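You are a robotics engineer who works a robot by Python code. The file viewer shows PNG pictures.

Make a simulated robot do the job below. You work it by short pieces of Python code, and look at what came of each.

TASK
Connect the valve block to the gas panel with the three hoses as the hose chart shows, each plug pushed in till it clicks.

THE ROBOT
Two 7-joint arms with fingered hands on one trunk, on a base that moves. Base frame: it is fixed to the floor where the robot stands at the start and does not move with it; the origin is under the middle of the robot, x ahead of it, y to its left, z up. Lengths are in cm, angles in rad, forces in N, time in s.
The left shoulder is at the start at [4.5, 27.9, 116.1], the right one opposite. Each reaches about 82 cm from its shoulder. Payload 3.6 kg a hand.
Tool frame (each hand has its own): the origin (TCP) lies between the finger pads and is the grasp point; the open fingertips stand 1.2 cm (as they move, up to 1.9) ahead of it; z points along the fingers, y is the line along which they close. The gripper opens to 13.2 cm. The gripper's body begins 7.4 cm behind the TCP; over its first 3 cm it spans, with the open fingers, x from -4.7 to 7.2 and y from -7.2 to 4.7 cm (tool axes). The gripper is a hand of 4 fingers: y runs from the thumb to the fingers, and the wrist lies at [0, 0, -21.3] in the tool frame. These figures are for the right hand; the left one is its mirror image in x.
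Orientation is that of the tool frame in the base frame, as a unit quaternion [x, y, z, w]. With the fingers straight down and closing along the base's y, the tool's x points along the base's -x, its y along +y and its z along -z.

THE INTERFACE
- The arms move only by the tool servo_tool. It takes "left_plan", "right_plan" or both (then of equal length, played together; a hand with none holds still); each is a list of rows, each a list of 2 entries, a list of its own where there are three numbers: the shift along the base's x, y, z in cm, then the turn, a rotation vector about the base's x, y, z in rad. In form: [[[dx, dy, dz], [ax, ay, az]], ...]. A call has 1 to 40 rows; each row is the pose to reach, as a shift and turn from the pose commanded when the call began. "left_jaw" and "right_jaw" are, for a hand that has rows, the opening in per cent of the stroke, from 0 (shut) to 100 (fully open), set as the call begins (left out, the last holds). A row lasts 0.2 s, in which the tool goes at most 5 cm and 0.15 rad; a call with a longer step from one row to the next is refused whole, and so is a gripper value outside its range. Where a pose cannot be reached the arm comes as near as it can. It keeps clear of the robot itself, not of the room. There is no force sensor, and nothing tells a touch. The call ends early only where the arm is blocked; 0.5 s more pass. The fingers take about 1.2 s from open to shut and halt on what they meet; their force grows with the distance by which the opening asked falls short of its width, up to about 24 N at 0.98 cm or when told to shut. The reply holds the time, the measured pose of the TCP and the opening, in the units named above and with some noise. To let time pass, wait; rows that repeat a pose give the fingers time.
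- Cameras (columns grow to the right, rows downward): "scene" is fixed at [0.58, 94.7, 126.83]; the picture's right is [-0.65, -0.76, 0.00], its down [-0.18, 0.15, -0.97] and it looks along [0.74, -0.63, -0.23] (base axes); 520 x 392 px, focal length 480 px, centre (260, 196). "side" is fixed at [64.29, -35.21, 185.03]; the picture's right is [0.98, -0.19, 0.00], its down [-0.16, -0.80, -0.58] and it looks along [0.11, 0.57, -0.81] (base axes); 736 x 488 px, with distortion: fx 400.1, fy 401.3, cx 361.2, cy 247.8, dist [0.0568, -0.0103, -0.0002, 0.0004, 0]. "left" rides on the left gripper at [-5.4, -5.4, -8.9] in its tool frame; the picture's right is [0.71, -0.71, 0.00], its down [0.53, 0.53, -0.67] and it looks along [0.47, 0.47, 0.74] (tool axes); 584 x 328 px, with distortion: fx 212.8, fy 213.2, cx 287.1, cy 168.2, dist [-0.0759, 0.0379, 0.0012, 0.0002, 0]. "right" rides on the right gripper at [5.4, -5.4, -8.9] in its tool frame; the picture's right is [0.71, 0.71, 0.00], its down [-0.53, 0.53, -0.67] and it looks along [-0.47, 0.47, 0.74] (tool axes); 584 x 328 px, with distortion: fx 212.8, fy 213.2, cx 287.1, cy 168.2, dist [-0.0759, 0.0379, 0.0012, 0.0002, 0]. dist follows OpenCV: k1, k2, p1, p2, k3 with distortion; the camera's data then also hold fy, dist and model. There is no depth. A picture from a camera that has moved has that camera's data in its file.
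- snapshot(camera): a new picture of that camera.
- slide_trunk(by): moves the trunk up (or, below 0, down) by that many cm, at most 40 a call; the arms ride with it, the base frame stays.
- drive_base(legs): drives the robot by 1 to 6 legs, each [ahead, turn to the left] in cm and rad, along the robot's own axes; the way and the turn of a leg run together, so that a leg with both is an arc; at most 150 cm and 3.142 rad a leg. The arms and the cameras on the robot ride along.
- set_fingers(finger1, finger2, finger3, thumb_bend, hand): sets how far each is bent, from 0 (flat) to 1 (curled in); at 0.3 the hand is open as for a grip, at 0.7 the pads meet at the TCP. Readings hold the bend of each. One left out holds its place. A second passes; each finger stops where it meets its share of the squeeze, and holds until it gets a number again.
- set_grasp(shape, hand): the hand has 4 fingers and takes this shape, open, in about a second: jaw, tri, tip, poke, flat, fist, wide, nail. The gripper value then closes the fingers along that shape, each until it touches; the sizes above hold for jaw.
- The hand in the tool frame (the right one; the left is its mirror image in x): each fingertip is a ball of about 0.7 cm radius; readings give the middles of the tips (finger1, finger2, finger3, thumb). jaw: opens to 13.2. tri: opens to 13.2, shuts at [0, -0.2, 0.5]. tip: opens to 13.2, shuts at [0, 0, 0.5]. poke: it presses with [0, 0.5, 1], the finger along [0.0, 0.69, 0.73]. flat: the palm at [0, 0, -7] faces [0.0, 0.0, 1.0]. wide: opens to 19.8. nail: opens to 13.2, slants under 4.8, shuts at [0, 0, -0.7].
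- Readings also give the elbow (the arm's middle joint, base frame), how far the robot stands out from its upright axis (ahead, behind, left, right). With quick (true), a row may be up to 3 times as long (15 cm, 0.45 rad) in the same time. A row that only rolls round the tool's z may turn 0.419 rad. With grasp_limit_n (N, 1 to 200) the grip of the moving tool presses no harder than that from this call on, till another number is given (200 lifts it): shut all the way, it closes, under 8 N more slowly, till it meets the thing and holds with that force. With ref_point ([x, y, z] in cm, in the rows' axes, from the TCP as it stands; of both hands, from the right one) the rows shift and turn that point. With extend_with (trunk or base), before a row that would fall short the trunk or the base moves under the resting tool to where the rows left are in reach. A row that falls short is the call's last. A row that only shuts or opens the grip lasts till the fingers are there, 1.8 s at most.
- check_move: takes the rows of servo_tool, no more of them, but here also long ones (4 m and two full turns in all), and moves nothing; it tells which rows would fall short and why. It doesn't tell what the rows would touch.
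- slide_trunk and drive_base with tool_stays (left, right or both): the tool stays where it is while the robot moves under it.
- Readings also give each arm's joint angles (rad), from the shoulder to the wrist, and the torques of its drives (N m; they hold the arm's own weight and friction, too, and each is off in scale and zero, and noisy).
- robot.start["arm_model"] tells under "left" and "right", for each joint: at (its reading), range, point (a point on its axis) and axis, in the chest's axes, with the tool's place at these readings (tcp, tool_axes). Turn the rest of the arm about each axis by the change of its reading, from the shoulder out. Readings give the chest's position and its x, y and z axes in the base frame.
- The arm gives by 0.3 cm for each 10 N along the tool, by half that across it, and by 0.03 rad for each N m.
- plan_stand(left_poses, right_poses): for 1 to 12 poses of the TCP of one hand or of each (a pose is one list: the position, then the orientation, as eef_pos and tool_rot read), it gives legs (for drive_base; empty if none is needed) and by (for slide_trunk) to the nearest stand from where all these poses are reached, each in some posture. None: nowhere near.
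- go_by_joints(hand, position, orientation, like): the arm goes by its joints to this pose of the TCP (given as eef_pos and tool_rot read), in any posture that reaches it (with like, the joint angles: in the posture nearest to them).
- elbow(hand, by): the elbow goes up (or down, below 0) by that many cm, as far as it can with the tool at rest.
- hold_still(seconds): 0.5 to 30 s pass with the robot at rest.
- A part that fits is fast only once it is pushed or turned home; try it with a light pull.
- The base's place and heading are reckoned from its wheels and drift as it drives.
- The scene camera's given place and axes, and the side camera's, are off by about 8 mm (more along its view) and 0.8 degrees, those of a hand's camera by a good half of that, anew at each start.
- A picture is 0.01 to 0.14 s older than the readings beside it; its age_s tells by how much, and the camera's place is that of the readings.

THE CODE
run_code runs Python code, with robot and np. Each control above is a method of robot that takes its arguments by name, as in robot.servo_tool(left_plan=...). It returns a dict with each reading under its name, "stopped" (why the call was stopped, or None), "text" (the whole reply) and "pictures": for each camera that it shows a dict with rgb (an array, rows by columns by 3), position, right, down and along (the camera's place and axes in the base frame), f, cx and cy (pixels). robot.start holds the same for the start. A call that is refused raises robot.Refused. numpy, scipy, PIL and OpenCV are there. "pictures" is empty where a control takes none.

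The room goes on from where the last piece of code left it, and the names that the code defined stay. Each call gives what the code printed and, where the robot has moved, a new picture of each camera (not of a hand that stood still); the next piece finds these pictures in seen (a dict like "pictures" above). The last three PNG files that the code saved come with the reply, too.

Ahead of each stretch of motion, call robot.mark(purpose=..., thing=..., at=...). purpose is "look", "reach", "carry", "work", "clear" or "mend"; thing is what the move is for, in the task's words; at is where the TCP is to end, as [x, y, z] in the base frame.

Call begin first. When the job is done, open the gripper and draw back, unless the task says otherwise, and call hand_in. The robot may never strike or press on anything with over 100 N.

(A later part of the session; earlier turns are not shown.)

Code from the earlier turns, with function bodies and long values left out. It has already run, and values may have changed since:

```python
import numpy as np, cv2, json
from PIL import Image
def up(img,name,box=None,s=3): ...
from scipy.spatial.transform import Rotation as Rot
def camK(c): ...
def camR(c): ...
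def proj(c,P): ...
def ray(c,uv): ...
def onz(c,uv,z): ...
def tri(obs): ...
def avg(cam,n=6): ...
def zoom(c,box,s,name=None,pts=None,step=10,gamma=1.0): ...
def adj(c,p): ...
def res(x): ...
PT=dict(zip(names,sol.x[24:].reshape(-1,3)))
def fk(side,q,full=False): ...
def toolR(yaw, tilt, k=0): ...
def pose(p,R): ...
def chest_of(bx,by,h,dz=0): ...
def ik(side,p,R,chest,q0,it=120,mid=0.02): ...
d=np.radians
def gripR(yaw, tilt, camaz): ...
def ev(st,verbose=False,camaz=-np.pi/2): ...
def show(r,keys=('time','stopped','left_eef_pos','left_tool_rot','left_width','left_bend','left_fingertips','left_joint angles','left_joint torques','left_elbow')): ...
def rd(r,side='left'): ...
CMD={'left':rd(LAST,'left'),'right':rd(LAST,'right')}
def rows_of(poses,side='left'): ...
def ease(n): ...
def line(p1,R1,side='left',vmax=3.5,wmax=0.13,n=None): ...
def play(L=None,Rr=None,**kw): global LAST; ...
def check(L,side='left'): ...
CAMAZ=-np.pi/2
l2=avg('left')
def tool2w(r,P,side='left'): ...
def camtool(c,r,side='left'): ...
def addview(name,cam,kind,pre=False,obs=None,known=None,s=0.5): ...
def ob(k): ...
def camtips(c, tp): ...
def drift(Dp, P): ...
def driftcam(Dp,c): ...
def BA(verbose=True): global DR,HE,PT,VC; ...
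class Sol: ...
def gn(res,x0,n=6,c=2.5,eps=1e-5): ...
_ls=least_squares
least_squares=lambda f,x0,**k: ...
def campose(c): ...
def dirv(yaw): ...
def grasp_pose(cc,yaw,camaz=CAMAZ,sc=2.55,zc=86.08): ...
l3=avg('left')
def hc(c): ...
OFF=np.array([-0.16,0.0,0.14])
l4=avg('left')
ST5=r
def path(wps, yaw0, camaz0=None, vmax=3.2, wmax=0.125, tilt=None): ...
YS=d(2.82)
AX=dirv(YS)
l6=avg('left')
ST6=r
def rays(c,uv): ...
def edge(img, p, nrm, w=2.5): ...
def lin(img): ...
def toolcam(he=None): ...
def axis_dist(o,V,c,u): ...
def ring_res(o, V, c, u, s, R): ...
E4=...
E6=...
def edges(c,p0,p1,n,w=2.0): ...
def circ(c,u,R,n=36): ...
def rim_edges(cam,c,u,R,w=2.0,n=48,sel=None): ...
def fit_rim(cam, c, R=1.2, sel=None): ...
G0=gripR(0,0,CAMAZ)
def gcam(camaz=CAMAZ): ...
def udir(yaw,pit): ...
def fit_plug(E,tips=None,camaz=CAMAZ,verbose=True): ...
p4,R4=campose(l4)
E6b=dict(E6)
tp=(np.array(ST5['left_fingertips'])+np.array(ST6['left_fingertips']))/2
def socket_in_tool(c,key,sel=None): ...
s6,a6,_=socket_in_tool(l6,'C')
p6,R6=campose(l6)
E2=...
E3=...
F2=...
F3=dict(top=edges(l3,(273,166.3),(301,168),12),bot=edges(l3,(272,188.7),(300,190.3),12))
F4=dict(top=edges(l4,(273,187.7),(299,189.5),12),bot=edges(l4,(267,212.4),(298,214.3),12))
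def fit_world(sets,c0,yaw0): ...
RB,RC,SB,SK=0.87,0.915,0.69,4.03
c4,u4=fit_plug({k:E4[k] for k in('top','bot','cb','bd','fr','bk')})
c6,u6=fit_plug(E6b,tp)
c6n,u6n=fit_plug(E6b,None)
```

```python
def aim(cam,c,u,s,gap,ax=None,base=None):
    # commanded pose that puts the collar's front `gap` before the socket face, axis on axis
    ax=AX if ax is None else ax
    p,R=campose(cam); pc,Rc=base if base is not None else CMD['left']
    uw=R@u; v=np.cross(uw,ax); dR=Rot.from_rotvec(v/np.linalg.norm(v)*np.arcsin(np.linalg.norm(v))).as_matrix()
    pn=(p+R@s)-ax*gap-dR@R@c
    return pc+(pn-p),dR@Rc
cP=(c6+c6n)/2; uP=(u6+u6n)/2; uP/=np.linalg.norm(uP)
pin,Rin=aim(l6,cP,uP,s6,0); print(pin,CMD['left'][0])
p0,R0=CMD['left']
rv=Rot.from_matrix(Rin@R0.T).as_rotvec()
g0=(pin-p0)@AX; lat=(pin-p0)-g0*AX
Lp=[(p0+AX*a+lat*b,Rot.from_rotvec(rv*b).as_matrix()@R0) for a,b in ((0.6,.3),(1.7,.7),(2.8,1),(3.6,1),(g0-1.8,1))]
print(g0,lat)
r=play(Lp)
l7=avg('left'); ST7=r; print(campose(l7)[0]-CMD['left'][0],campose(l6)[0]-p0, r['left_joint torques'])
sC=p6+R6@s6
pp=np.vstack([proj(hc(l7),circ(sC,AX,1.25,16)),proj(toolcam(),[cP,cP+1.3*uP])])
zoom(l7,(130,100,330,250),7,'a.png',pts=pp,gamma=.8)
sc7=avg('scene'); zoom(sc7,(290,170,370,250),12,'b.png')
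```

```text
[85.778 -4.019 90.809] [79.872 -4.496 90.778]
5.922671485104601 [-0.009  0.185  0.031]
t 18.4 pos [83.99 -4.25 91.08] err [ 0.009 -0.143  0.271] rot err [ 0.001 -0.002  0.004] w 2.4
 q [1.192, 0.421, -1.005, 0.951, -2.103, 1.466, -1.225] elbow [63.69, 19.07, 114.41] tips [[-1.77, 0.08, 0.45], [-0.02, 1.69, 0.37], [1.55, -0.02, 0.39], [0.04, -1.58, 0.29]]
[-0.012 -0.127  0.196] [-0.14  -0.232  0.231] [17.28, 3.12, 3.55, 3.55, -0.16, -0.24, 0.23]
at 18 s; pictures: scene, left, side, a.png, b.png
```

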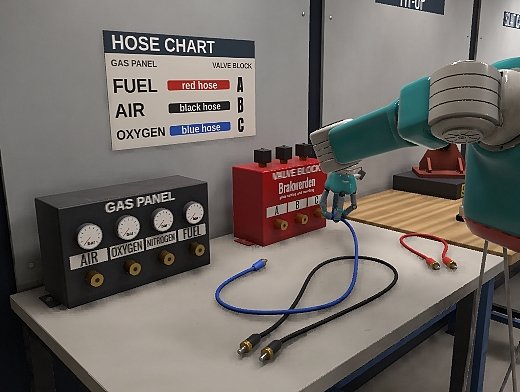

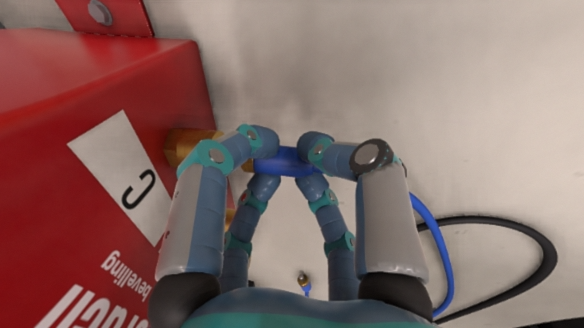

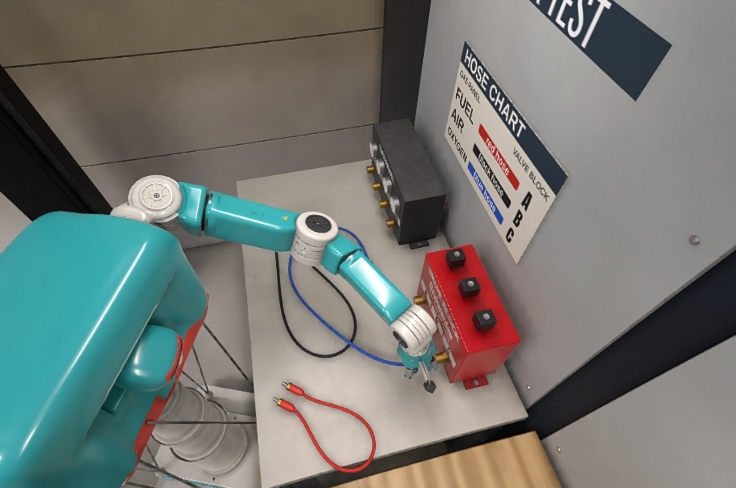

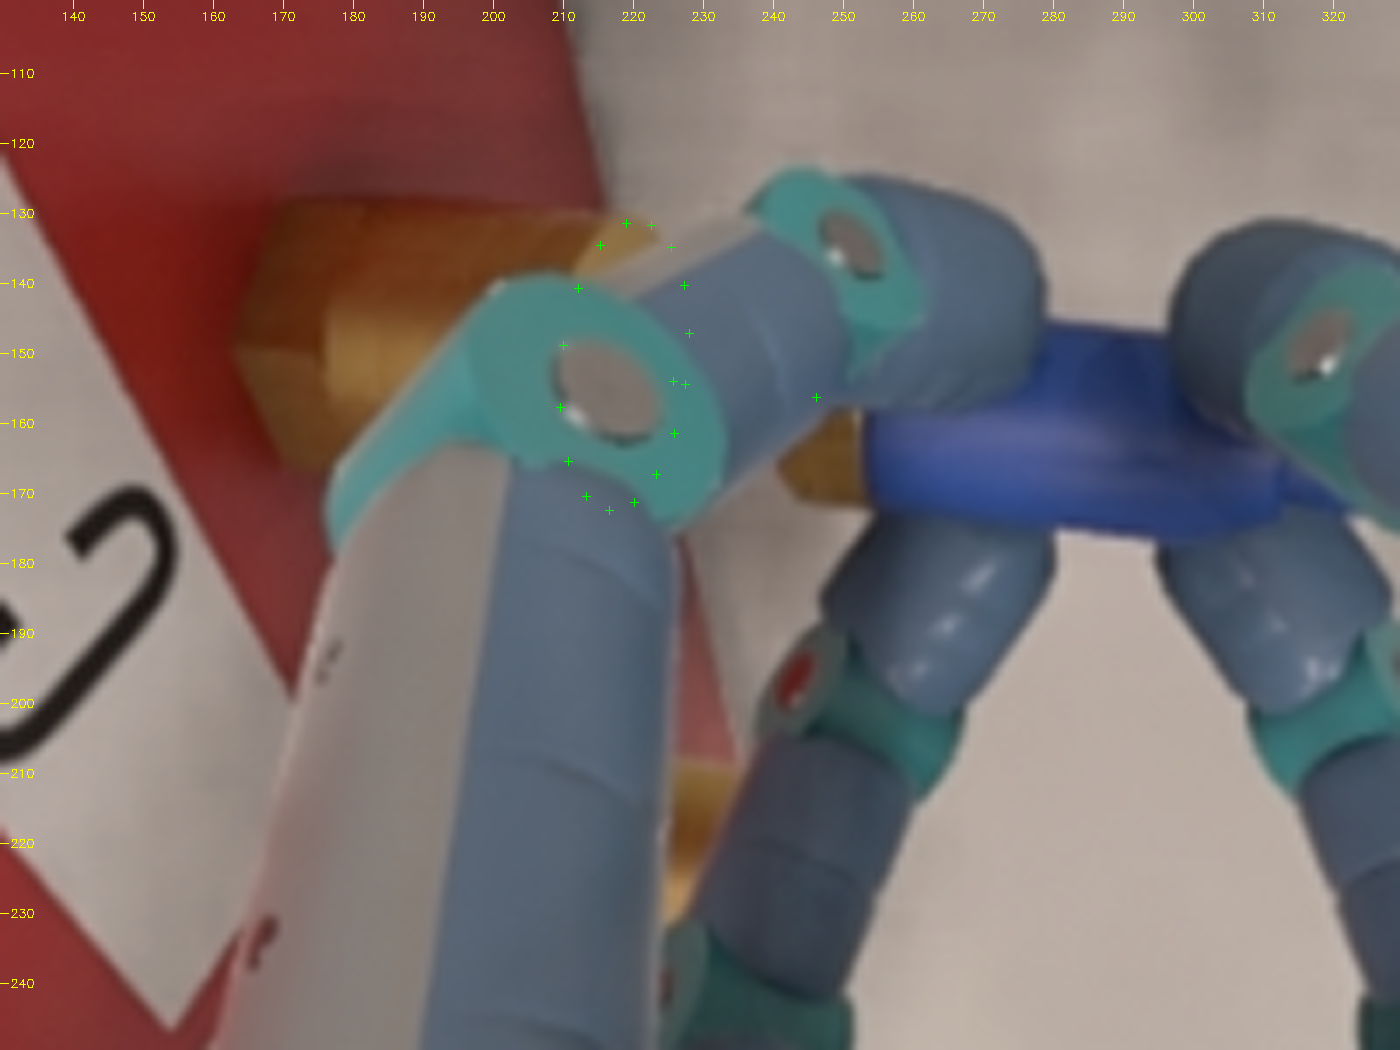

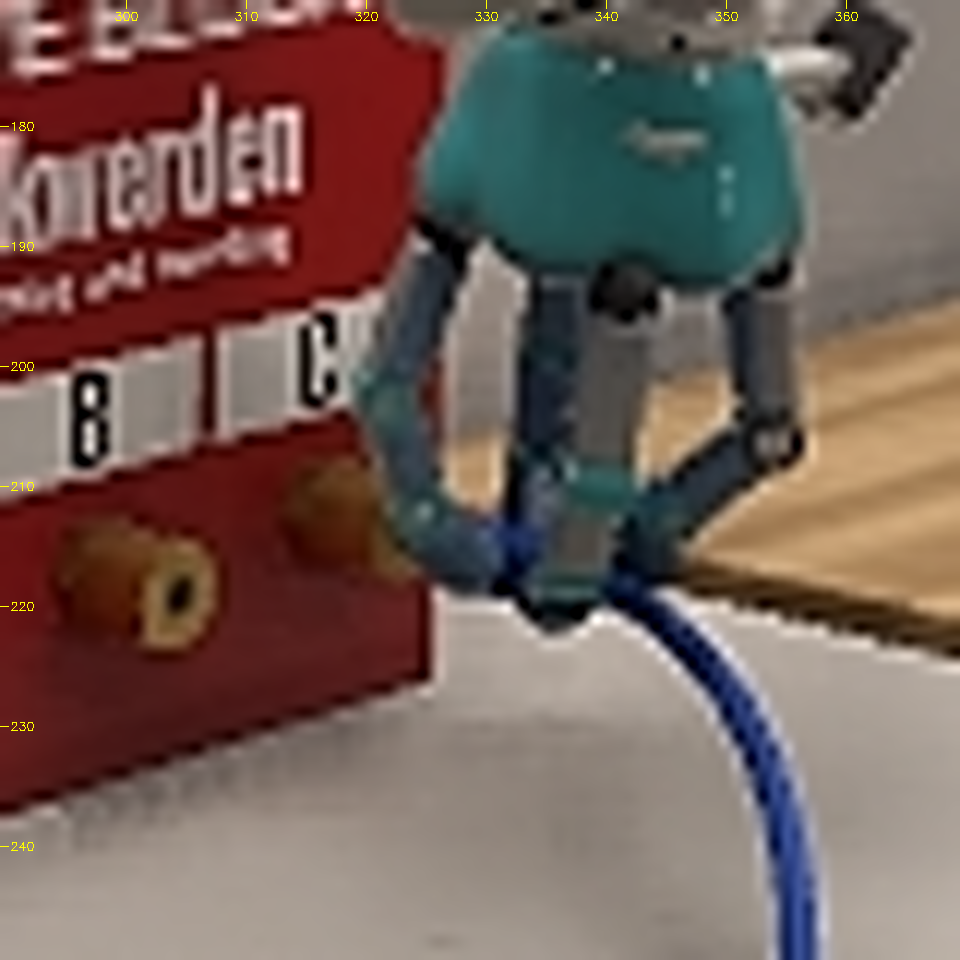

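```python
LT=np.array([-AX[1],AX[0],0]); UP=np.array([0,0,1.])
pin=pin-0.13*LT-0.03*UP
r=play([(pin-AX*g,Rin) for g in (1.6,1.3,1.0,0.7,0.45)])
l8=avg('left'); ST8=r; print(campose(l8)[0]-CMD['left'][0], r['left_joint torques'])
pp=np.vstack([proj(hc(l8),circ(sC,AX,1.25,16)),proj(toolcam(),[cP,cP+1.3*uP])])
zoom(l8,(160,100,330,220),8,'a.png',pts=pp,gamma=.8)
```

```text
t 20.0 pos [84.9  -4.49 91.  ] err [-0.435 -0.319  0.221] rot err [-0.001 -0.001 -0.003] w 2.4
 q [1.216, 0.391, -1.005, 0.855, -2.093, 1.44, -1.283] elbow [63.59, 18.05, 114.7] tips [[-1.75, 0.0, 0.31], [-0.02, 1.69, 0.37], [1.55, -0.02, 0.39], [0.02, -1.53, 0.39]]
[-0.512 -0.307  0.286] [16.81, 6.54, 2.61, 1.72, -1.46, -0.57, 0.26]
at 20 s; pictures: scene, left, side, a.png
```

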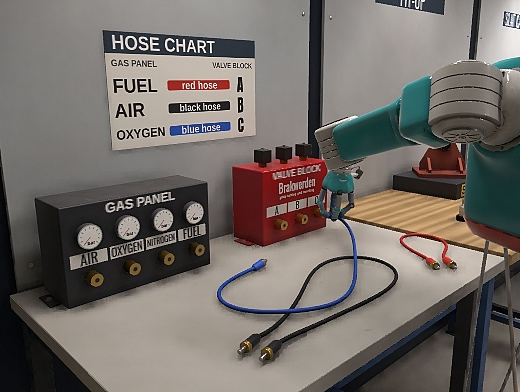

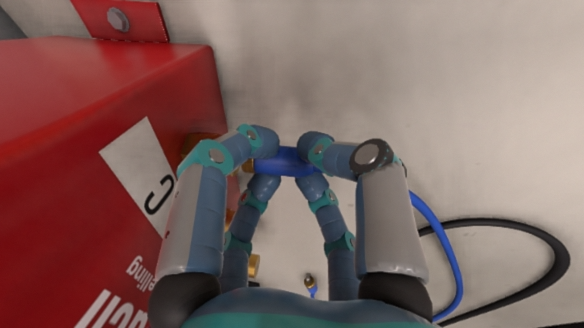

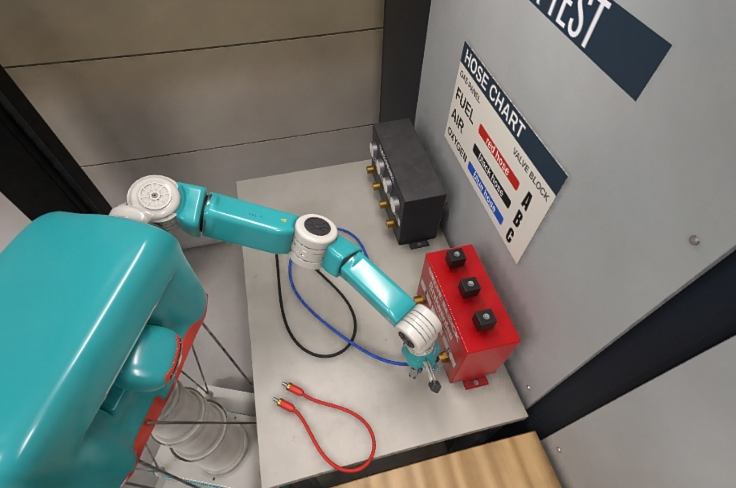

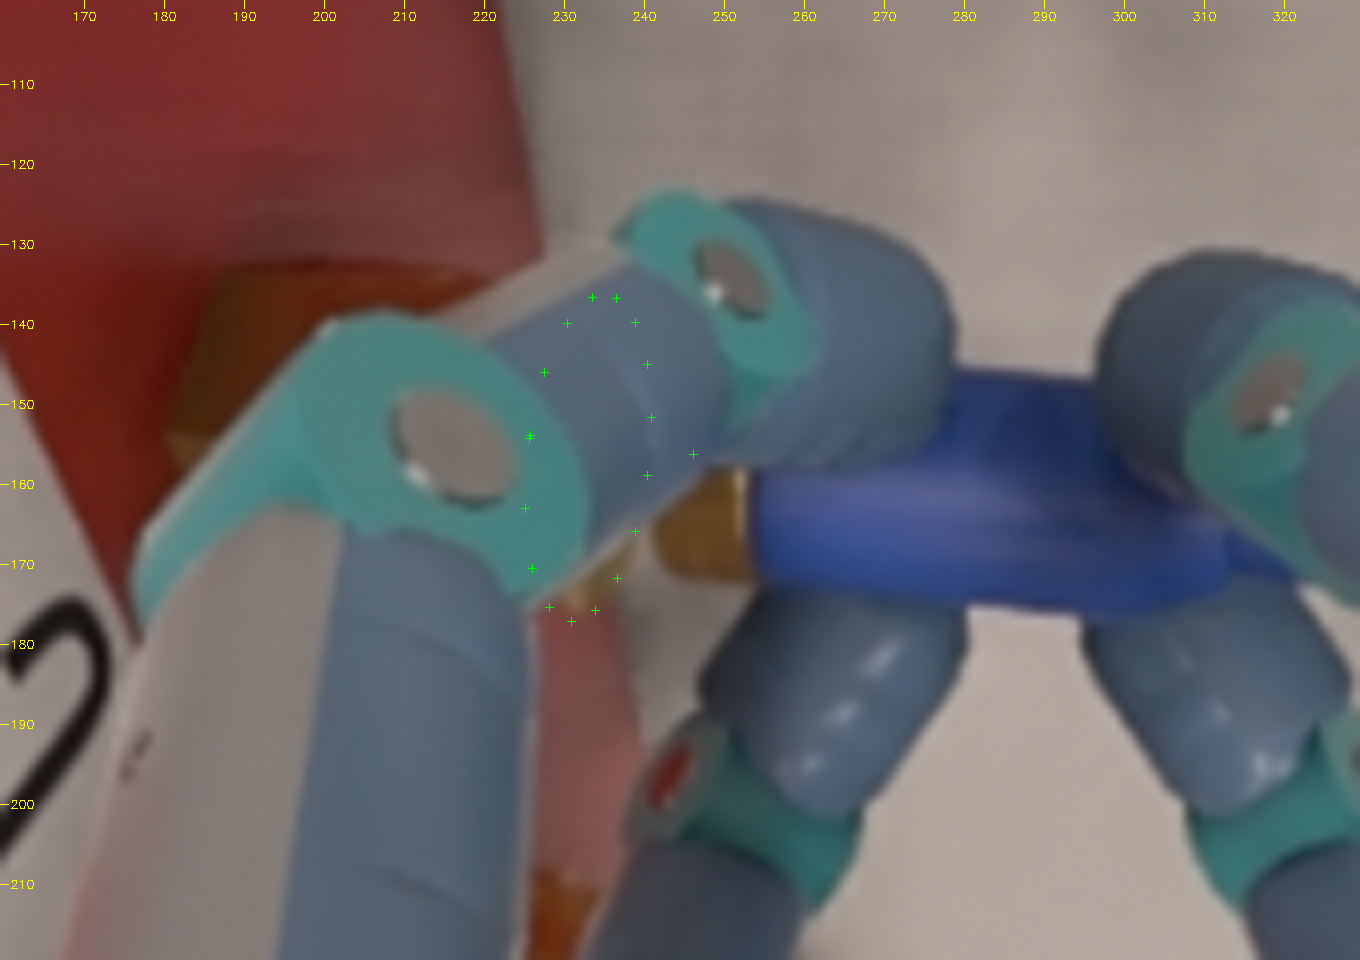

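```python
def jac(r,pt=None):
    q=r['left_joint angles']; P,R,pts,axs=fk('left',q,True)
    cR=np.array(r['chest axes']).T; cp=np.array(r['chest position'])
    X=P if pt is None else P+R@pt
    return cR@np.cross(axs,X-pts).T/100, cR@axs.T, cp+cR@P
def force(r,ref):
    Jv,Jw,_=jac(r,cP); dt=np.array(r['left_joint torques'])-np.array(ref['left_joint torques'])
    w=1/np.array([1,1,.6,.6,.12,.12,.1])
    F=np.linalg.lstsq(Jv.T*w[:,None],dt*w,rcond=None)[0]
    return F,dt-Jv.T@F
print(force(ST8,ST7)); print(jac(ST8,cP)[0].T)
for r in (ST6,ST7,ST8): print(jac(r)[2],r['left_eef_pos'],r['chest position'])
```

```text
(array([ 6.739,  1.905, -2.673]), array([ 0.231,  0.05 , -0.405,  0.189, -0.005,  0.   , -0.007]))
[[ 0.21  -0.28   0.593]
 [ 0.399  0.548  0.135]
 [ 0.04  -0.146  0.198]
 [-0.169 -0.303  0.113]
 [-0.181 -0.113 -0.053]
 [-0.114  0.189 -0.029]
 [-0.002  0.025 -0.   ]]
[79.875 -4.671 91.139] [79.83, -4.6, 90.97] [21.27, 1.47, 122.49]
[83.93  -4.203 91.178] [83.99, -4.25, 91.08] [21.27, 1.45, 122.49]
[84.887 -4.412 91.167] [84.9, -4.49, 91.0] [21.1, 1.43, 122.47]
at 20 s; pictures: none, as the robot has not moved
```

```python
robot.mark(purpose='work',thing='push blue plug into socket C till it clicks',at=[85.8,-4.2,90.9])
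r=play([(pin-AX*g+LT*y,Rin) for g,y in ((0.2,.03),(-0.05,.07),(-0.3,.1))])
l9=avg('left'); ST9=r; print(campose(l9)[0]-CMD['left'][0], r['left_joint torques'],force(r,ST7))
def gap_of(c,s,cp=None):
    p,R=campose(c); v=s-(p+R@(cP if cp is None else cp)); return np.array([v@AX,v@LT,v[2]])
print([gap_of(c,sC) for c in (l7,l8,l9)])
pp=np.vstack([proj(hc(l9),circ(sC,AX,1.25,16)),proj(toolcam(),[cP,cP+1.3*uP])])
zoom(l9,(160,100,330,220),8,'a.png',pts=pp,gamma=.8)
```

```text
t 21.1 pos [85.54 -4.43 90.99] err [-0.54  -0.396  0.211] rot err [-0.001  0.003 -0.003] w 2.41
 q [1.23, 0.375, -1.004, 0.798, -2.082, 1.428, -1.319] elbow [63.52, 17.61, 114.92] tips [[-1.75, 0.0, 0.31], [-0.02, 1.69, 0.37], [1.55, -0.02, 0.39], [0.02, -1.53, 0.39]]
[-0.587 -0.381  0.376] [18.79, 8.16, 2.85, 0.05, -2.49, -1.33, 0.16] (array([12.637,  1.836, -2.485]), array([ 0.855, -0.667, -0.362, -0.604,  0.003,  0.016, -0.096]))
[array([ 1.666, -0.115,  0.031]), array([ 0.826,  0.184, -0.026]), array([ 0.157,  0.156, -0.103])]
at 21 s; pictures: scene, left, side, a.png
```

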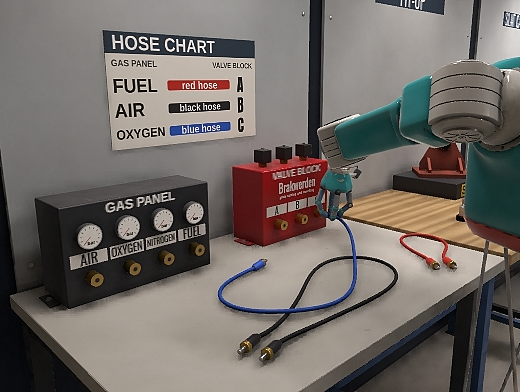

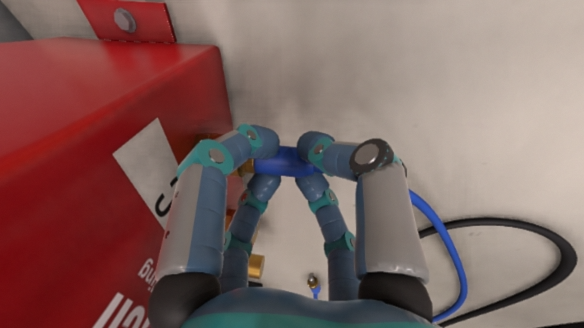

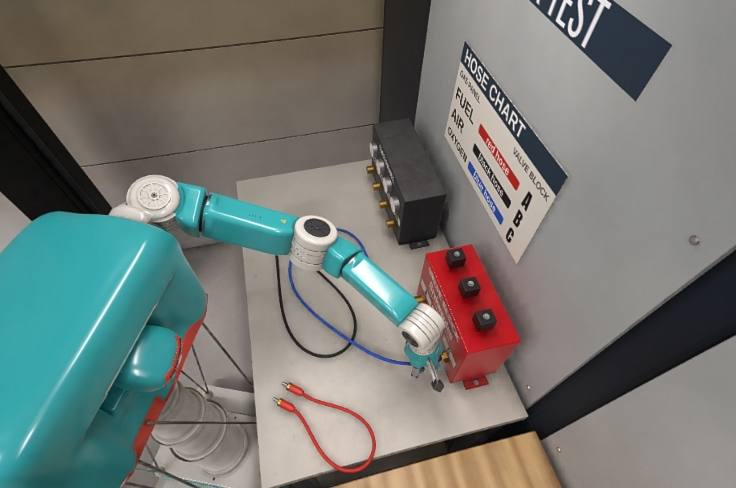

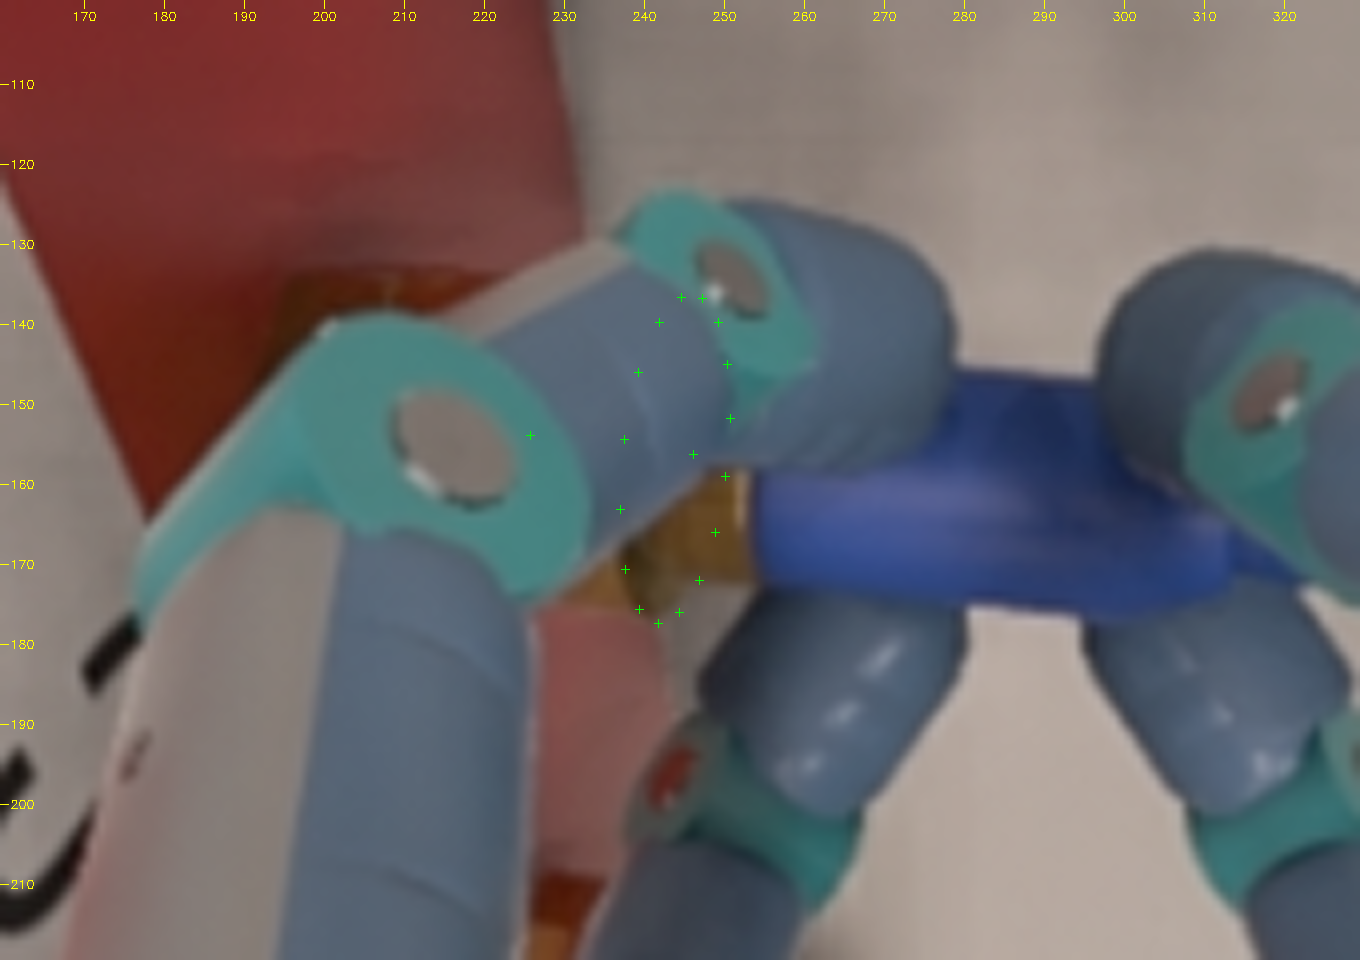

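```python
r=play([(pin-AX*g+LT*y,Rin) for g,y in ((-0.5,.14),(-0.7,.17),(-0.85,.2))])
l10=avg('left'); ST10=r; print(campose(l10)[0]-CMD['left'][0], r['left_joint torques'],force(r,ST7))
print([gap_of(c,sC) for c in (l9,l10)])
pp=np.vstack([proj(hc(l10),circ(sC,AX,1.25,16)),proj(toolcam(),[cP,cP+1.3*uP])])
a=zoom(l9,(160,120,330,200),8,gamma=.7); b=zoom(l10,(160,120,330,200),8,gamma=.7)
Image.fromarray(np.vstack([a,b])).save('a.png')
```

```text
t 21.9 pos [85.71 -4.43 90.94] err [-0.914 -0.523  0.161] rot err [-0.001  0.01  -0.005] w 2.41
 q [1.237, 0.365, -1.002, 0.766, -2.075, 1.421, -1.339] elbow [63.66, 17.3, 115.19] tips [[-1.75, 0.0, 0.31], [-0.02, 1.69, 0.37], [1.55, -0.02, 0.39], [0.02, -1.53, 0.39]]
[-1.161 -0.509  0.344] [19.07, 10.89, 2.67, -1.02, -3.79, -2.4, 0.22] (array([20.897,  1.508, -4.598]), array([ 0.591, -0.762, -0.38 , -0.272, -0.014,  0.009, -0.015]))
[array([ 0.157,  0.156, -0.103]), array([ 0.189,  0.162, -0.062])]
at 22 s; pictures: scene, side, a.png
```

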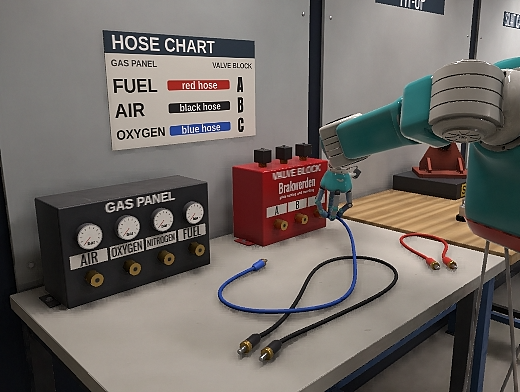

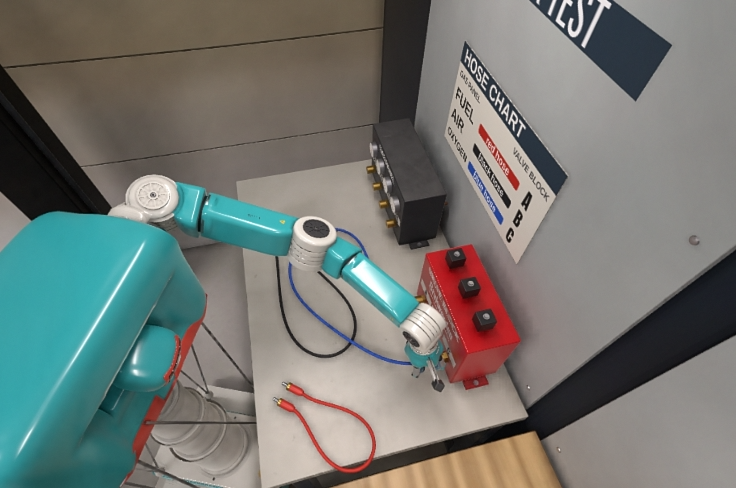

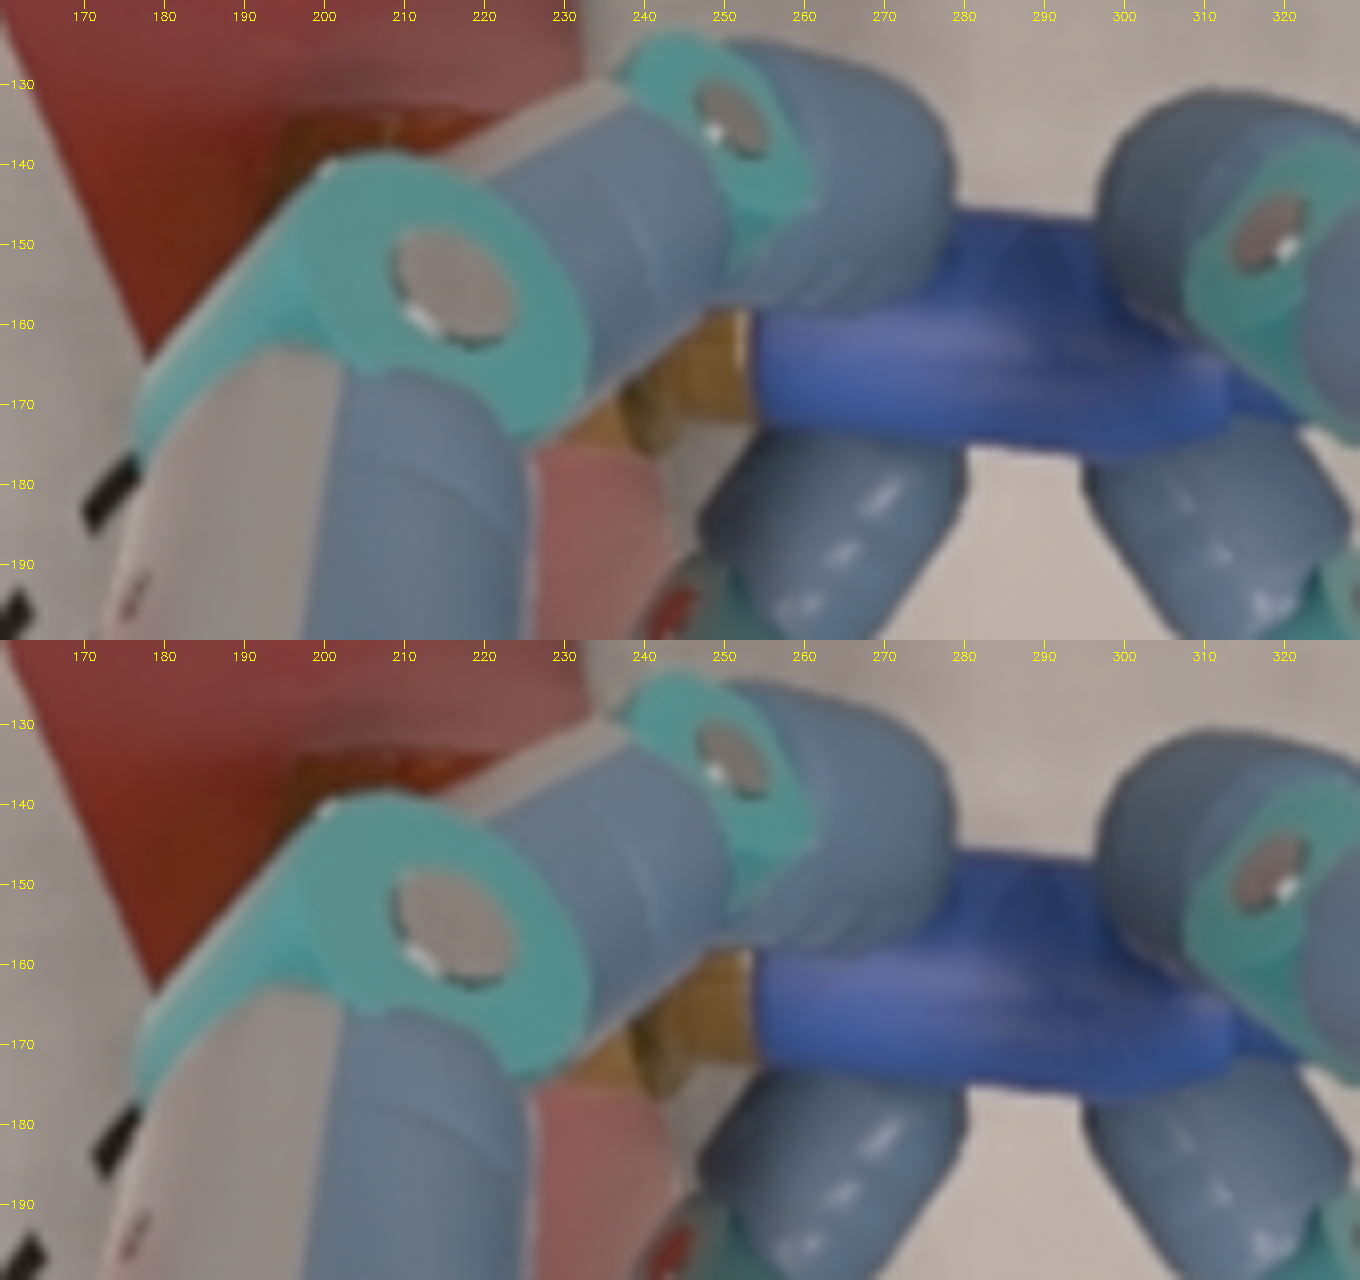

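```python
r=play([(pin-AX*g+LT*y+UP*z,Rin) for g,y,z in ((-1.1,.26,.03),(-1.35,.32,.06))])
l11=avg('left'); ST11=r; print(campose(l11)[0]-CMD['left'][0], r['left_joint torques'],force(r,ST7))
print([gap_of(c,sC) for c in (l10,l11)])
a=zoom(l10,(160,120,330,200),8,gamma=.7); b=zoom(l11,(160,120,330,200),8,gamma=.7)
Image.fromarray(np.vstack([a,b])).save('a.png')
```

```text
t 22.6 pos [85.76 -4.41 90.96] err [-1.357 -0.647  0.121] rot err [-0.003  0.019 -0.011] w 2.42
 q [1.244, 0.356, -1.0, 0.737, -2.065, 1.419, -1.365] elbow [63.56, 16.78, 115.32] tips [[-1.75, 0.0, 0.31], [-0.07, 1.57, 0.45], [1.55, -0.02, 0.39], [0.02, -1.53, 0.39]]
[-1.559 -0.577  0.188] [21.73, 14.27, 2.89, -2.36, -5.46, -3.34, 0.22] (array([29.024,  2.718, -2.555]), array([ 0.674, -1.596, -0.43 , -0.274, -0.051,  0.024, -0.038]))
[array([ 0.189,  0.162, -0.062]), array([0.095, 0.109, 0.064])]
at 23 s; pictures: scene, side, a.png
```

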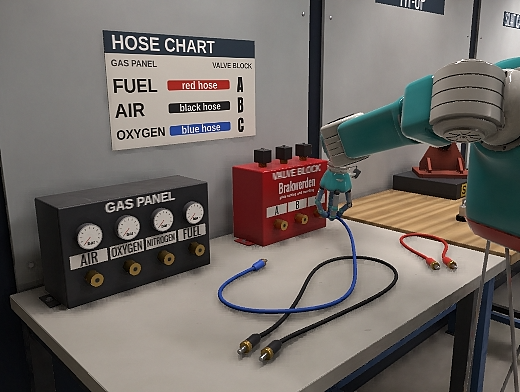

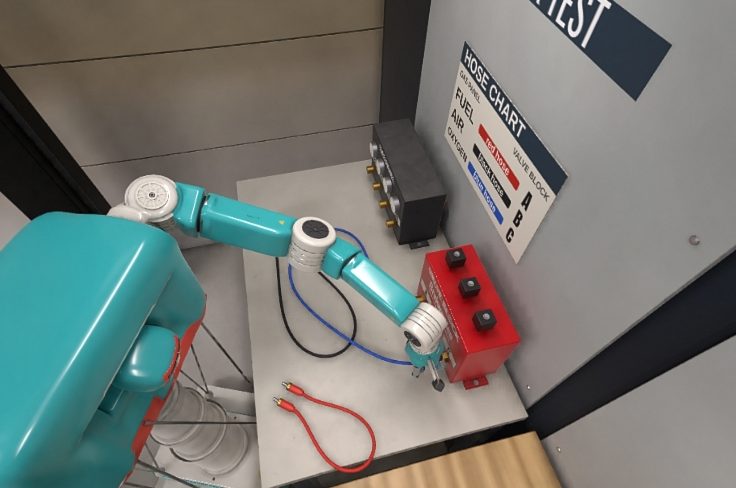

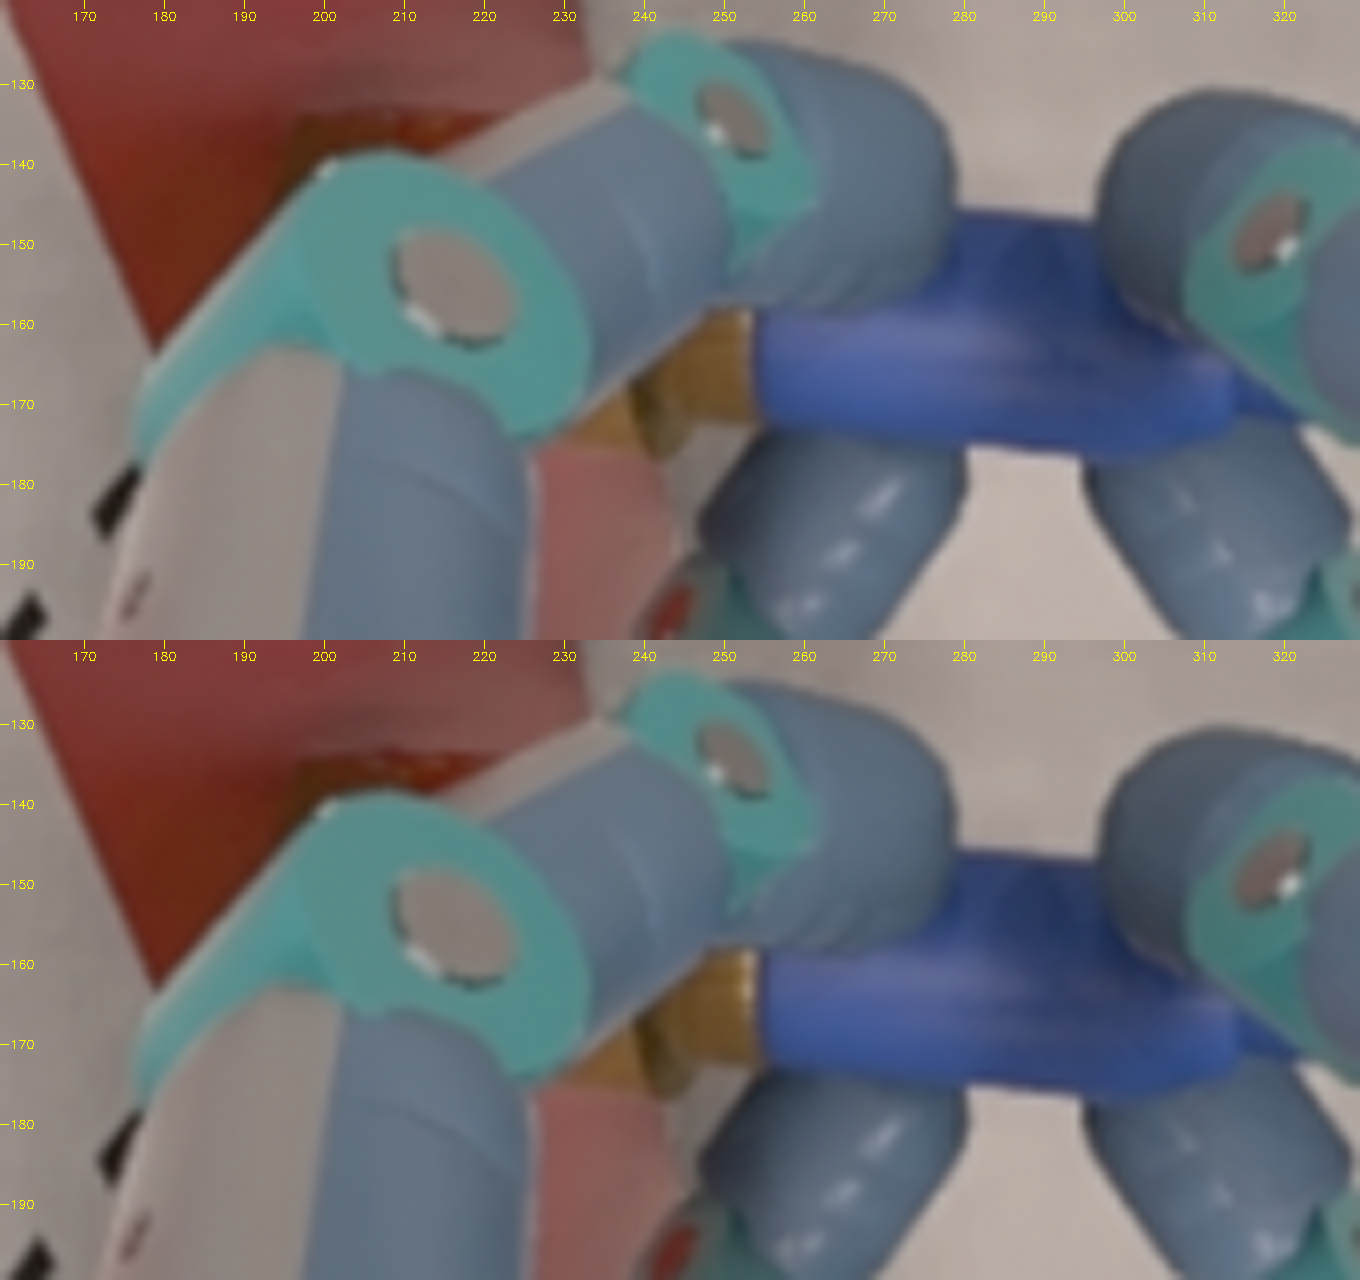

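```python
robot.mark(purpose='work',thing='light pull on blue plug in socket C',at=[85.4,-4.3,90.9])
r=play([(pin-AX*g+LT*y,Rin) for g,y in ((-0.6,.15),(0.1,0),(0.45,-.08),(0.7,-.12))])
l12=avg('left'); ST12=r; print(campose(l12)[0]-CMD['left'][0], r['left_joint torques'],force(r,ST7))
print([gap_of(c,sC) for c in (l11,l12)])
a=zoom(l11,(160,120,330,200),8,gamma=.7); b=zoom(l12,(160,120,330,200),8,gamma=.7)
Image.fromarray(np.vstack([a,b])).save('a.png')
```

```text
t 23.6 pos [85.46 -4.27 91.16] err [0.368 0.033 0.381] rot err [-0.001 -0.007 -0.001] w 2.43
 q [1.222, 0.396, -1.011, 0.855, -2.093, 1.435, -1.281] elbow [63.61, 18.01, 114.81] tips [[-1.68, 0.06, 0.48], [-0.07, 1.57, 0.45], [1.55, -0.02, 0.39], [-0.03, -1.45, 0.31]]
[ 0.266 -0.061  0.396] [13.64, 0.29, 1.99, 4.27, 1.91, 1.47, 0.29] (array([-11.502,   1.866,  -2.35 ]), array([ 0.688,  1.034, -0.364, -0.411,  0.071, -0.023, -0.007]))
[array([0.095, 0.109, 0.064]), array([ 0.283,  0.09 , -0.155])]
at 24 s; pictures: scene, right, side, a.png
```

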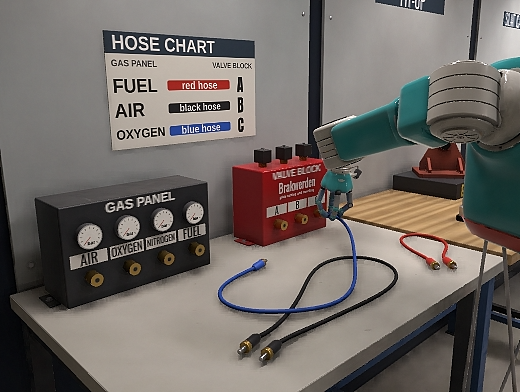

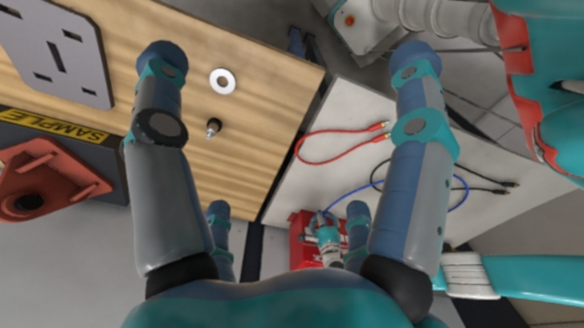

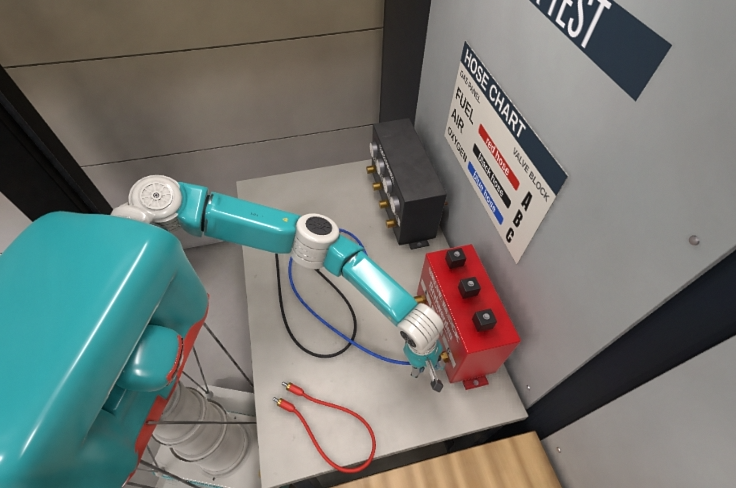

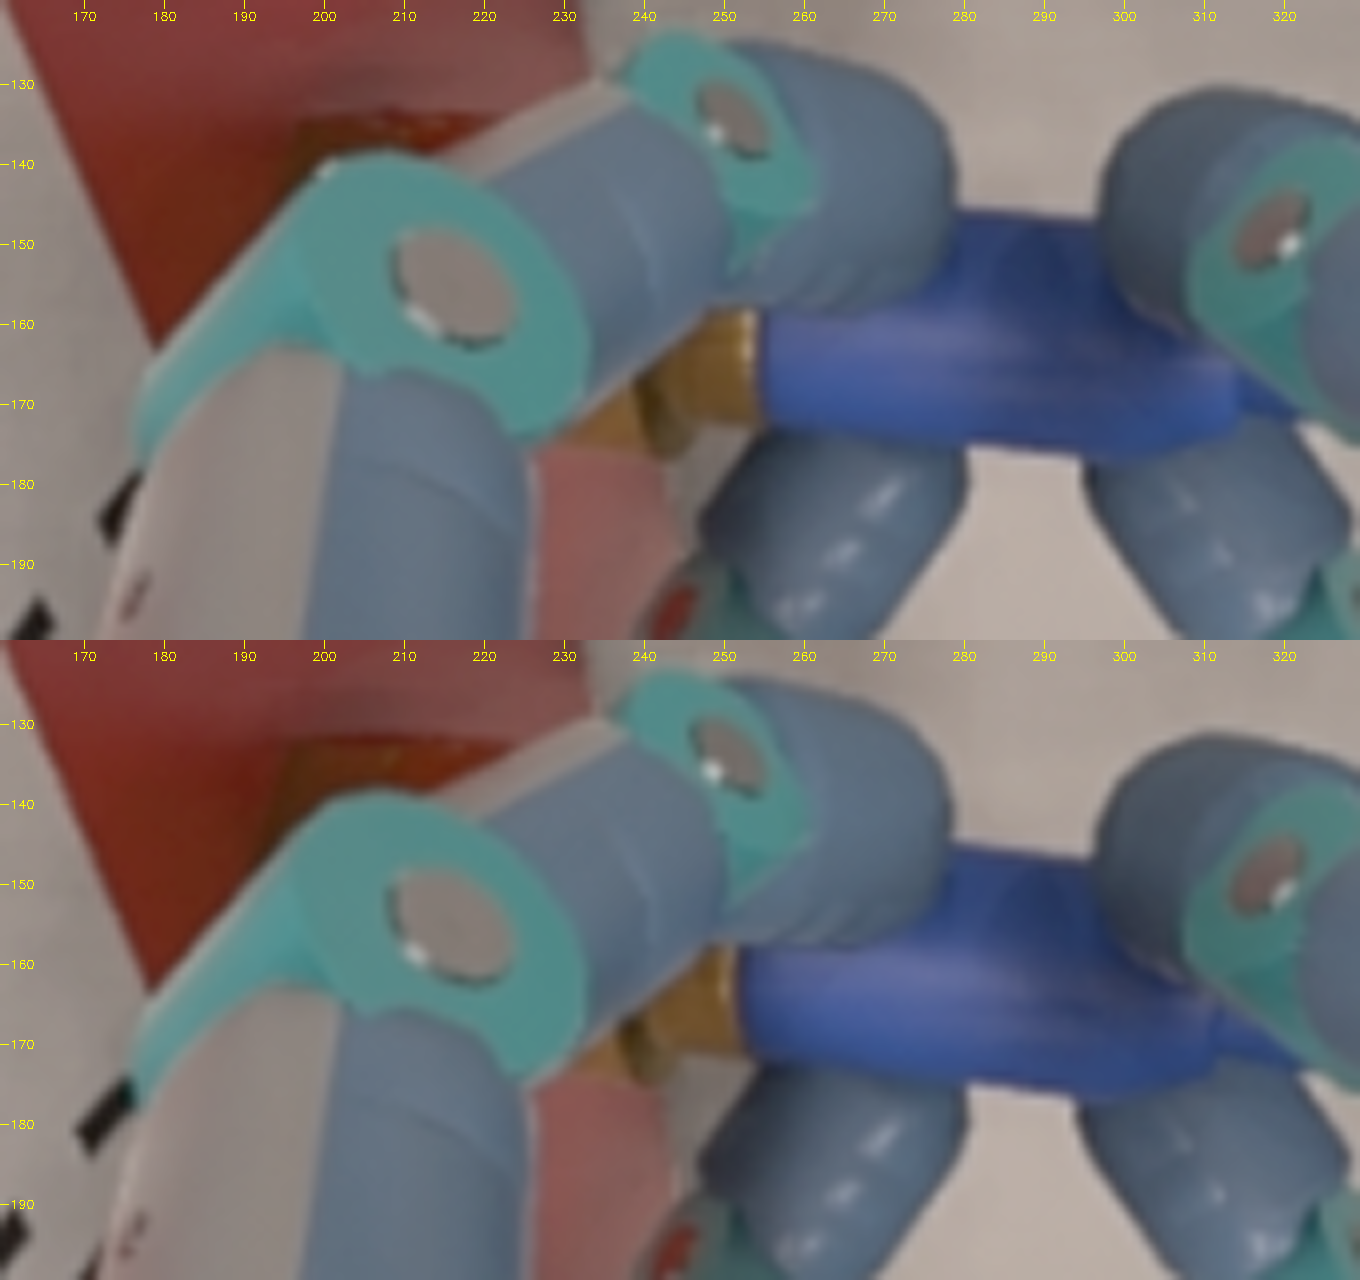

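```python
sc12=avg('scene'); sd12=avg('side')
a=zoom(sc12,(235,245,285,290),14); b=zoom(l12,(290,260,340,305),14,gamma=.7); c=zoom(sd12,(335,235,385,280),14)
Image.fromarray(np.hstack([a,b,c])).save('a.png')
```

```text
at 24 s; pictures: none, as the robot has not moved
```

View /workdir/runs/start0/a.png

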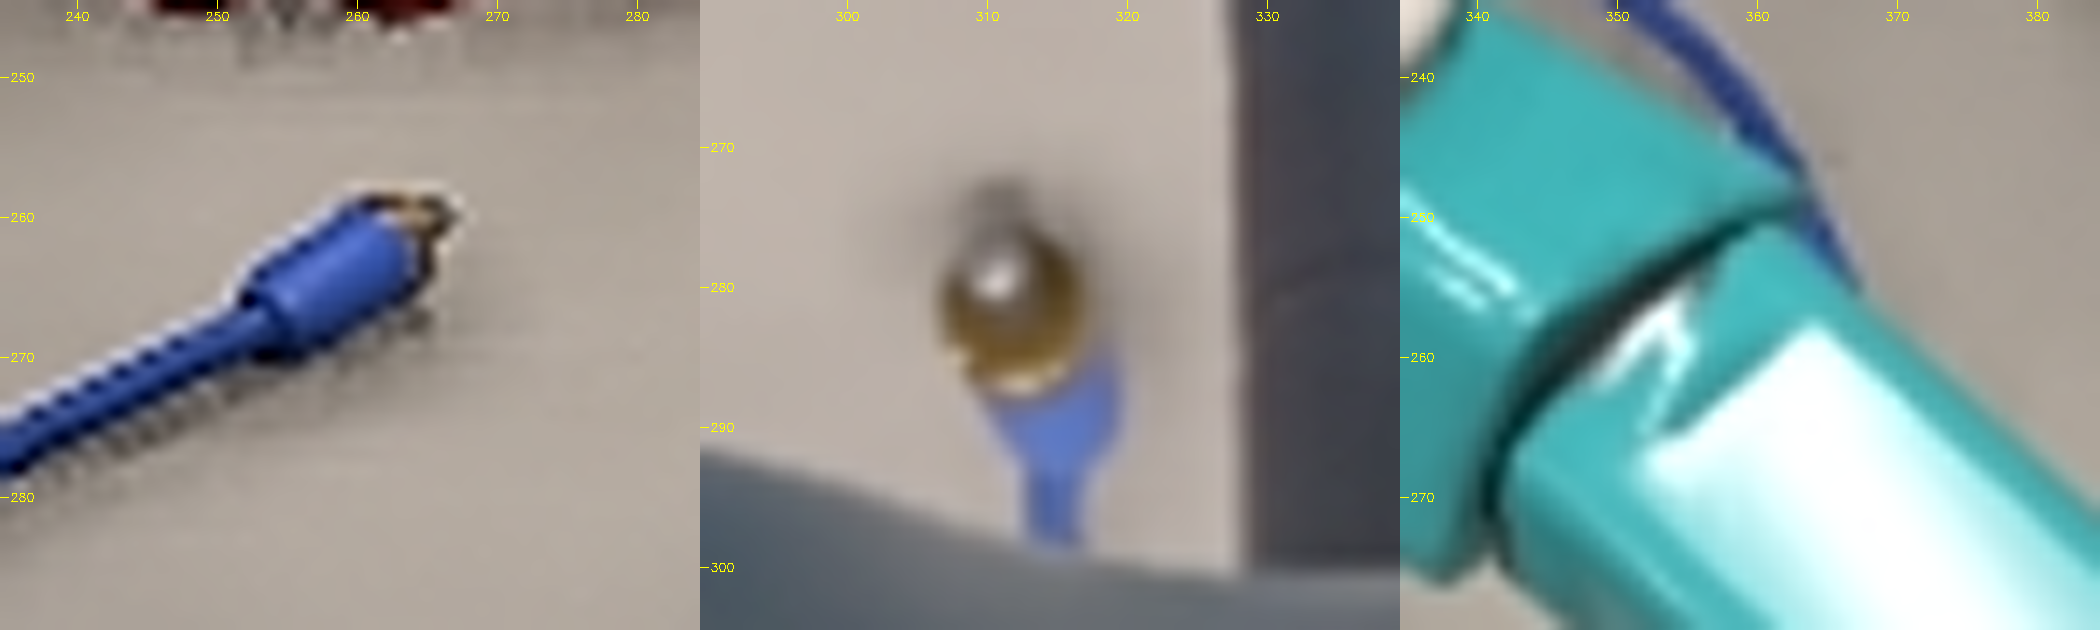

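```python
CS={'sc':VC['sc'],'sd':VC['sd']}
c_=onz(CS['sc'],(262.8,261.8),86.06); b_=onz(CS['sc'],(253.6,267.8),86.0); print(c_,b_,np.degrees(np.arctan2(*(c_-b_)[[1,0]])))
print(tri([(CS['sc'],(262.8,261.8)),(hc(l12),(312,282.3))]),tri([(CS['sc'],(253.6,267.8)),(hc(l12),(315,290.5))]))
yb1=d(-73)
pg,Rg=grasp_pose(c_,yb1); print(pg)
p0=CMD['left'][0]
Lp=path([(p0+[-0.5,0,2.6],YS),([82,3,96],d(-15)),([79.5,19,95],d(-56)),(pg+[0,0,5]-OFF,yb1)],YS)
print(len(Lp)); check(Lp+[(pg,Rg)])
```

```text
[79.917 25.749 86.06 ] [78.612 29.606 86.   ] -71.3012386566688
(array([80.189, 25.52 , 85.927]), [array([-0., -0.]), array([ 0., -0.])]) (array([79.068, 29.273, 85.816]), [array([-0.2, -0.2]), array([ 0.2, -0.2])])
[79.258 27.906 86.607]
16
every row is in reach
left fingertips at the last pose, as now bent (base frame): [[78.3, 26.3, 86.3], [80.5, 27.1, 86.4], [79.8, 29.2, 86.2], [77.8, 28.5, 86.3]]
at 24 s; pictures: scene, side
```

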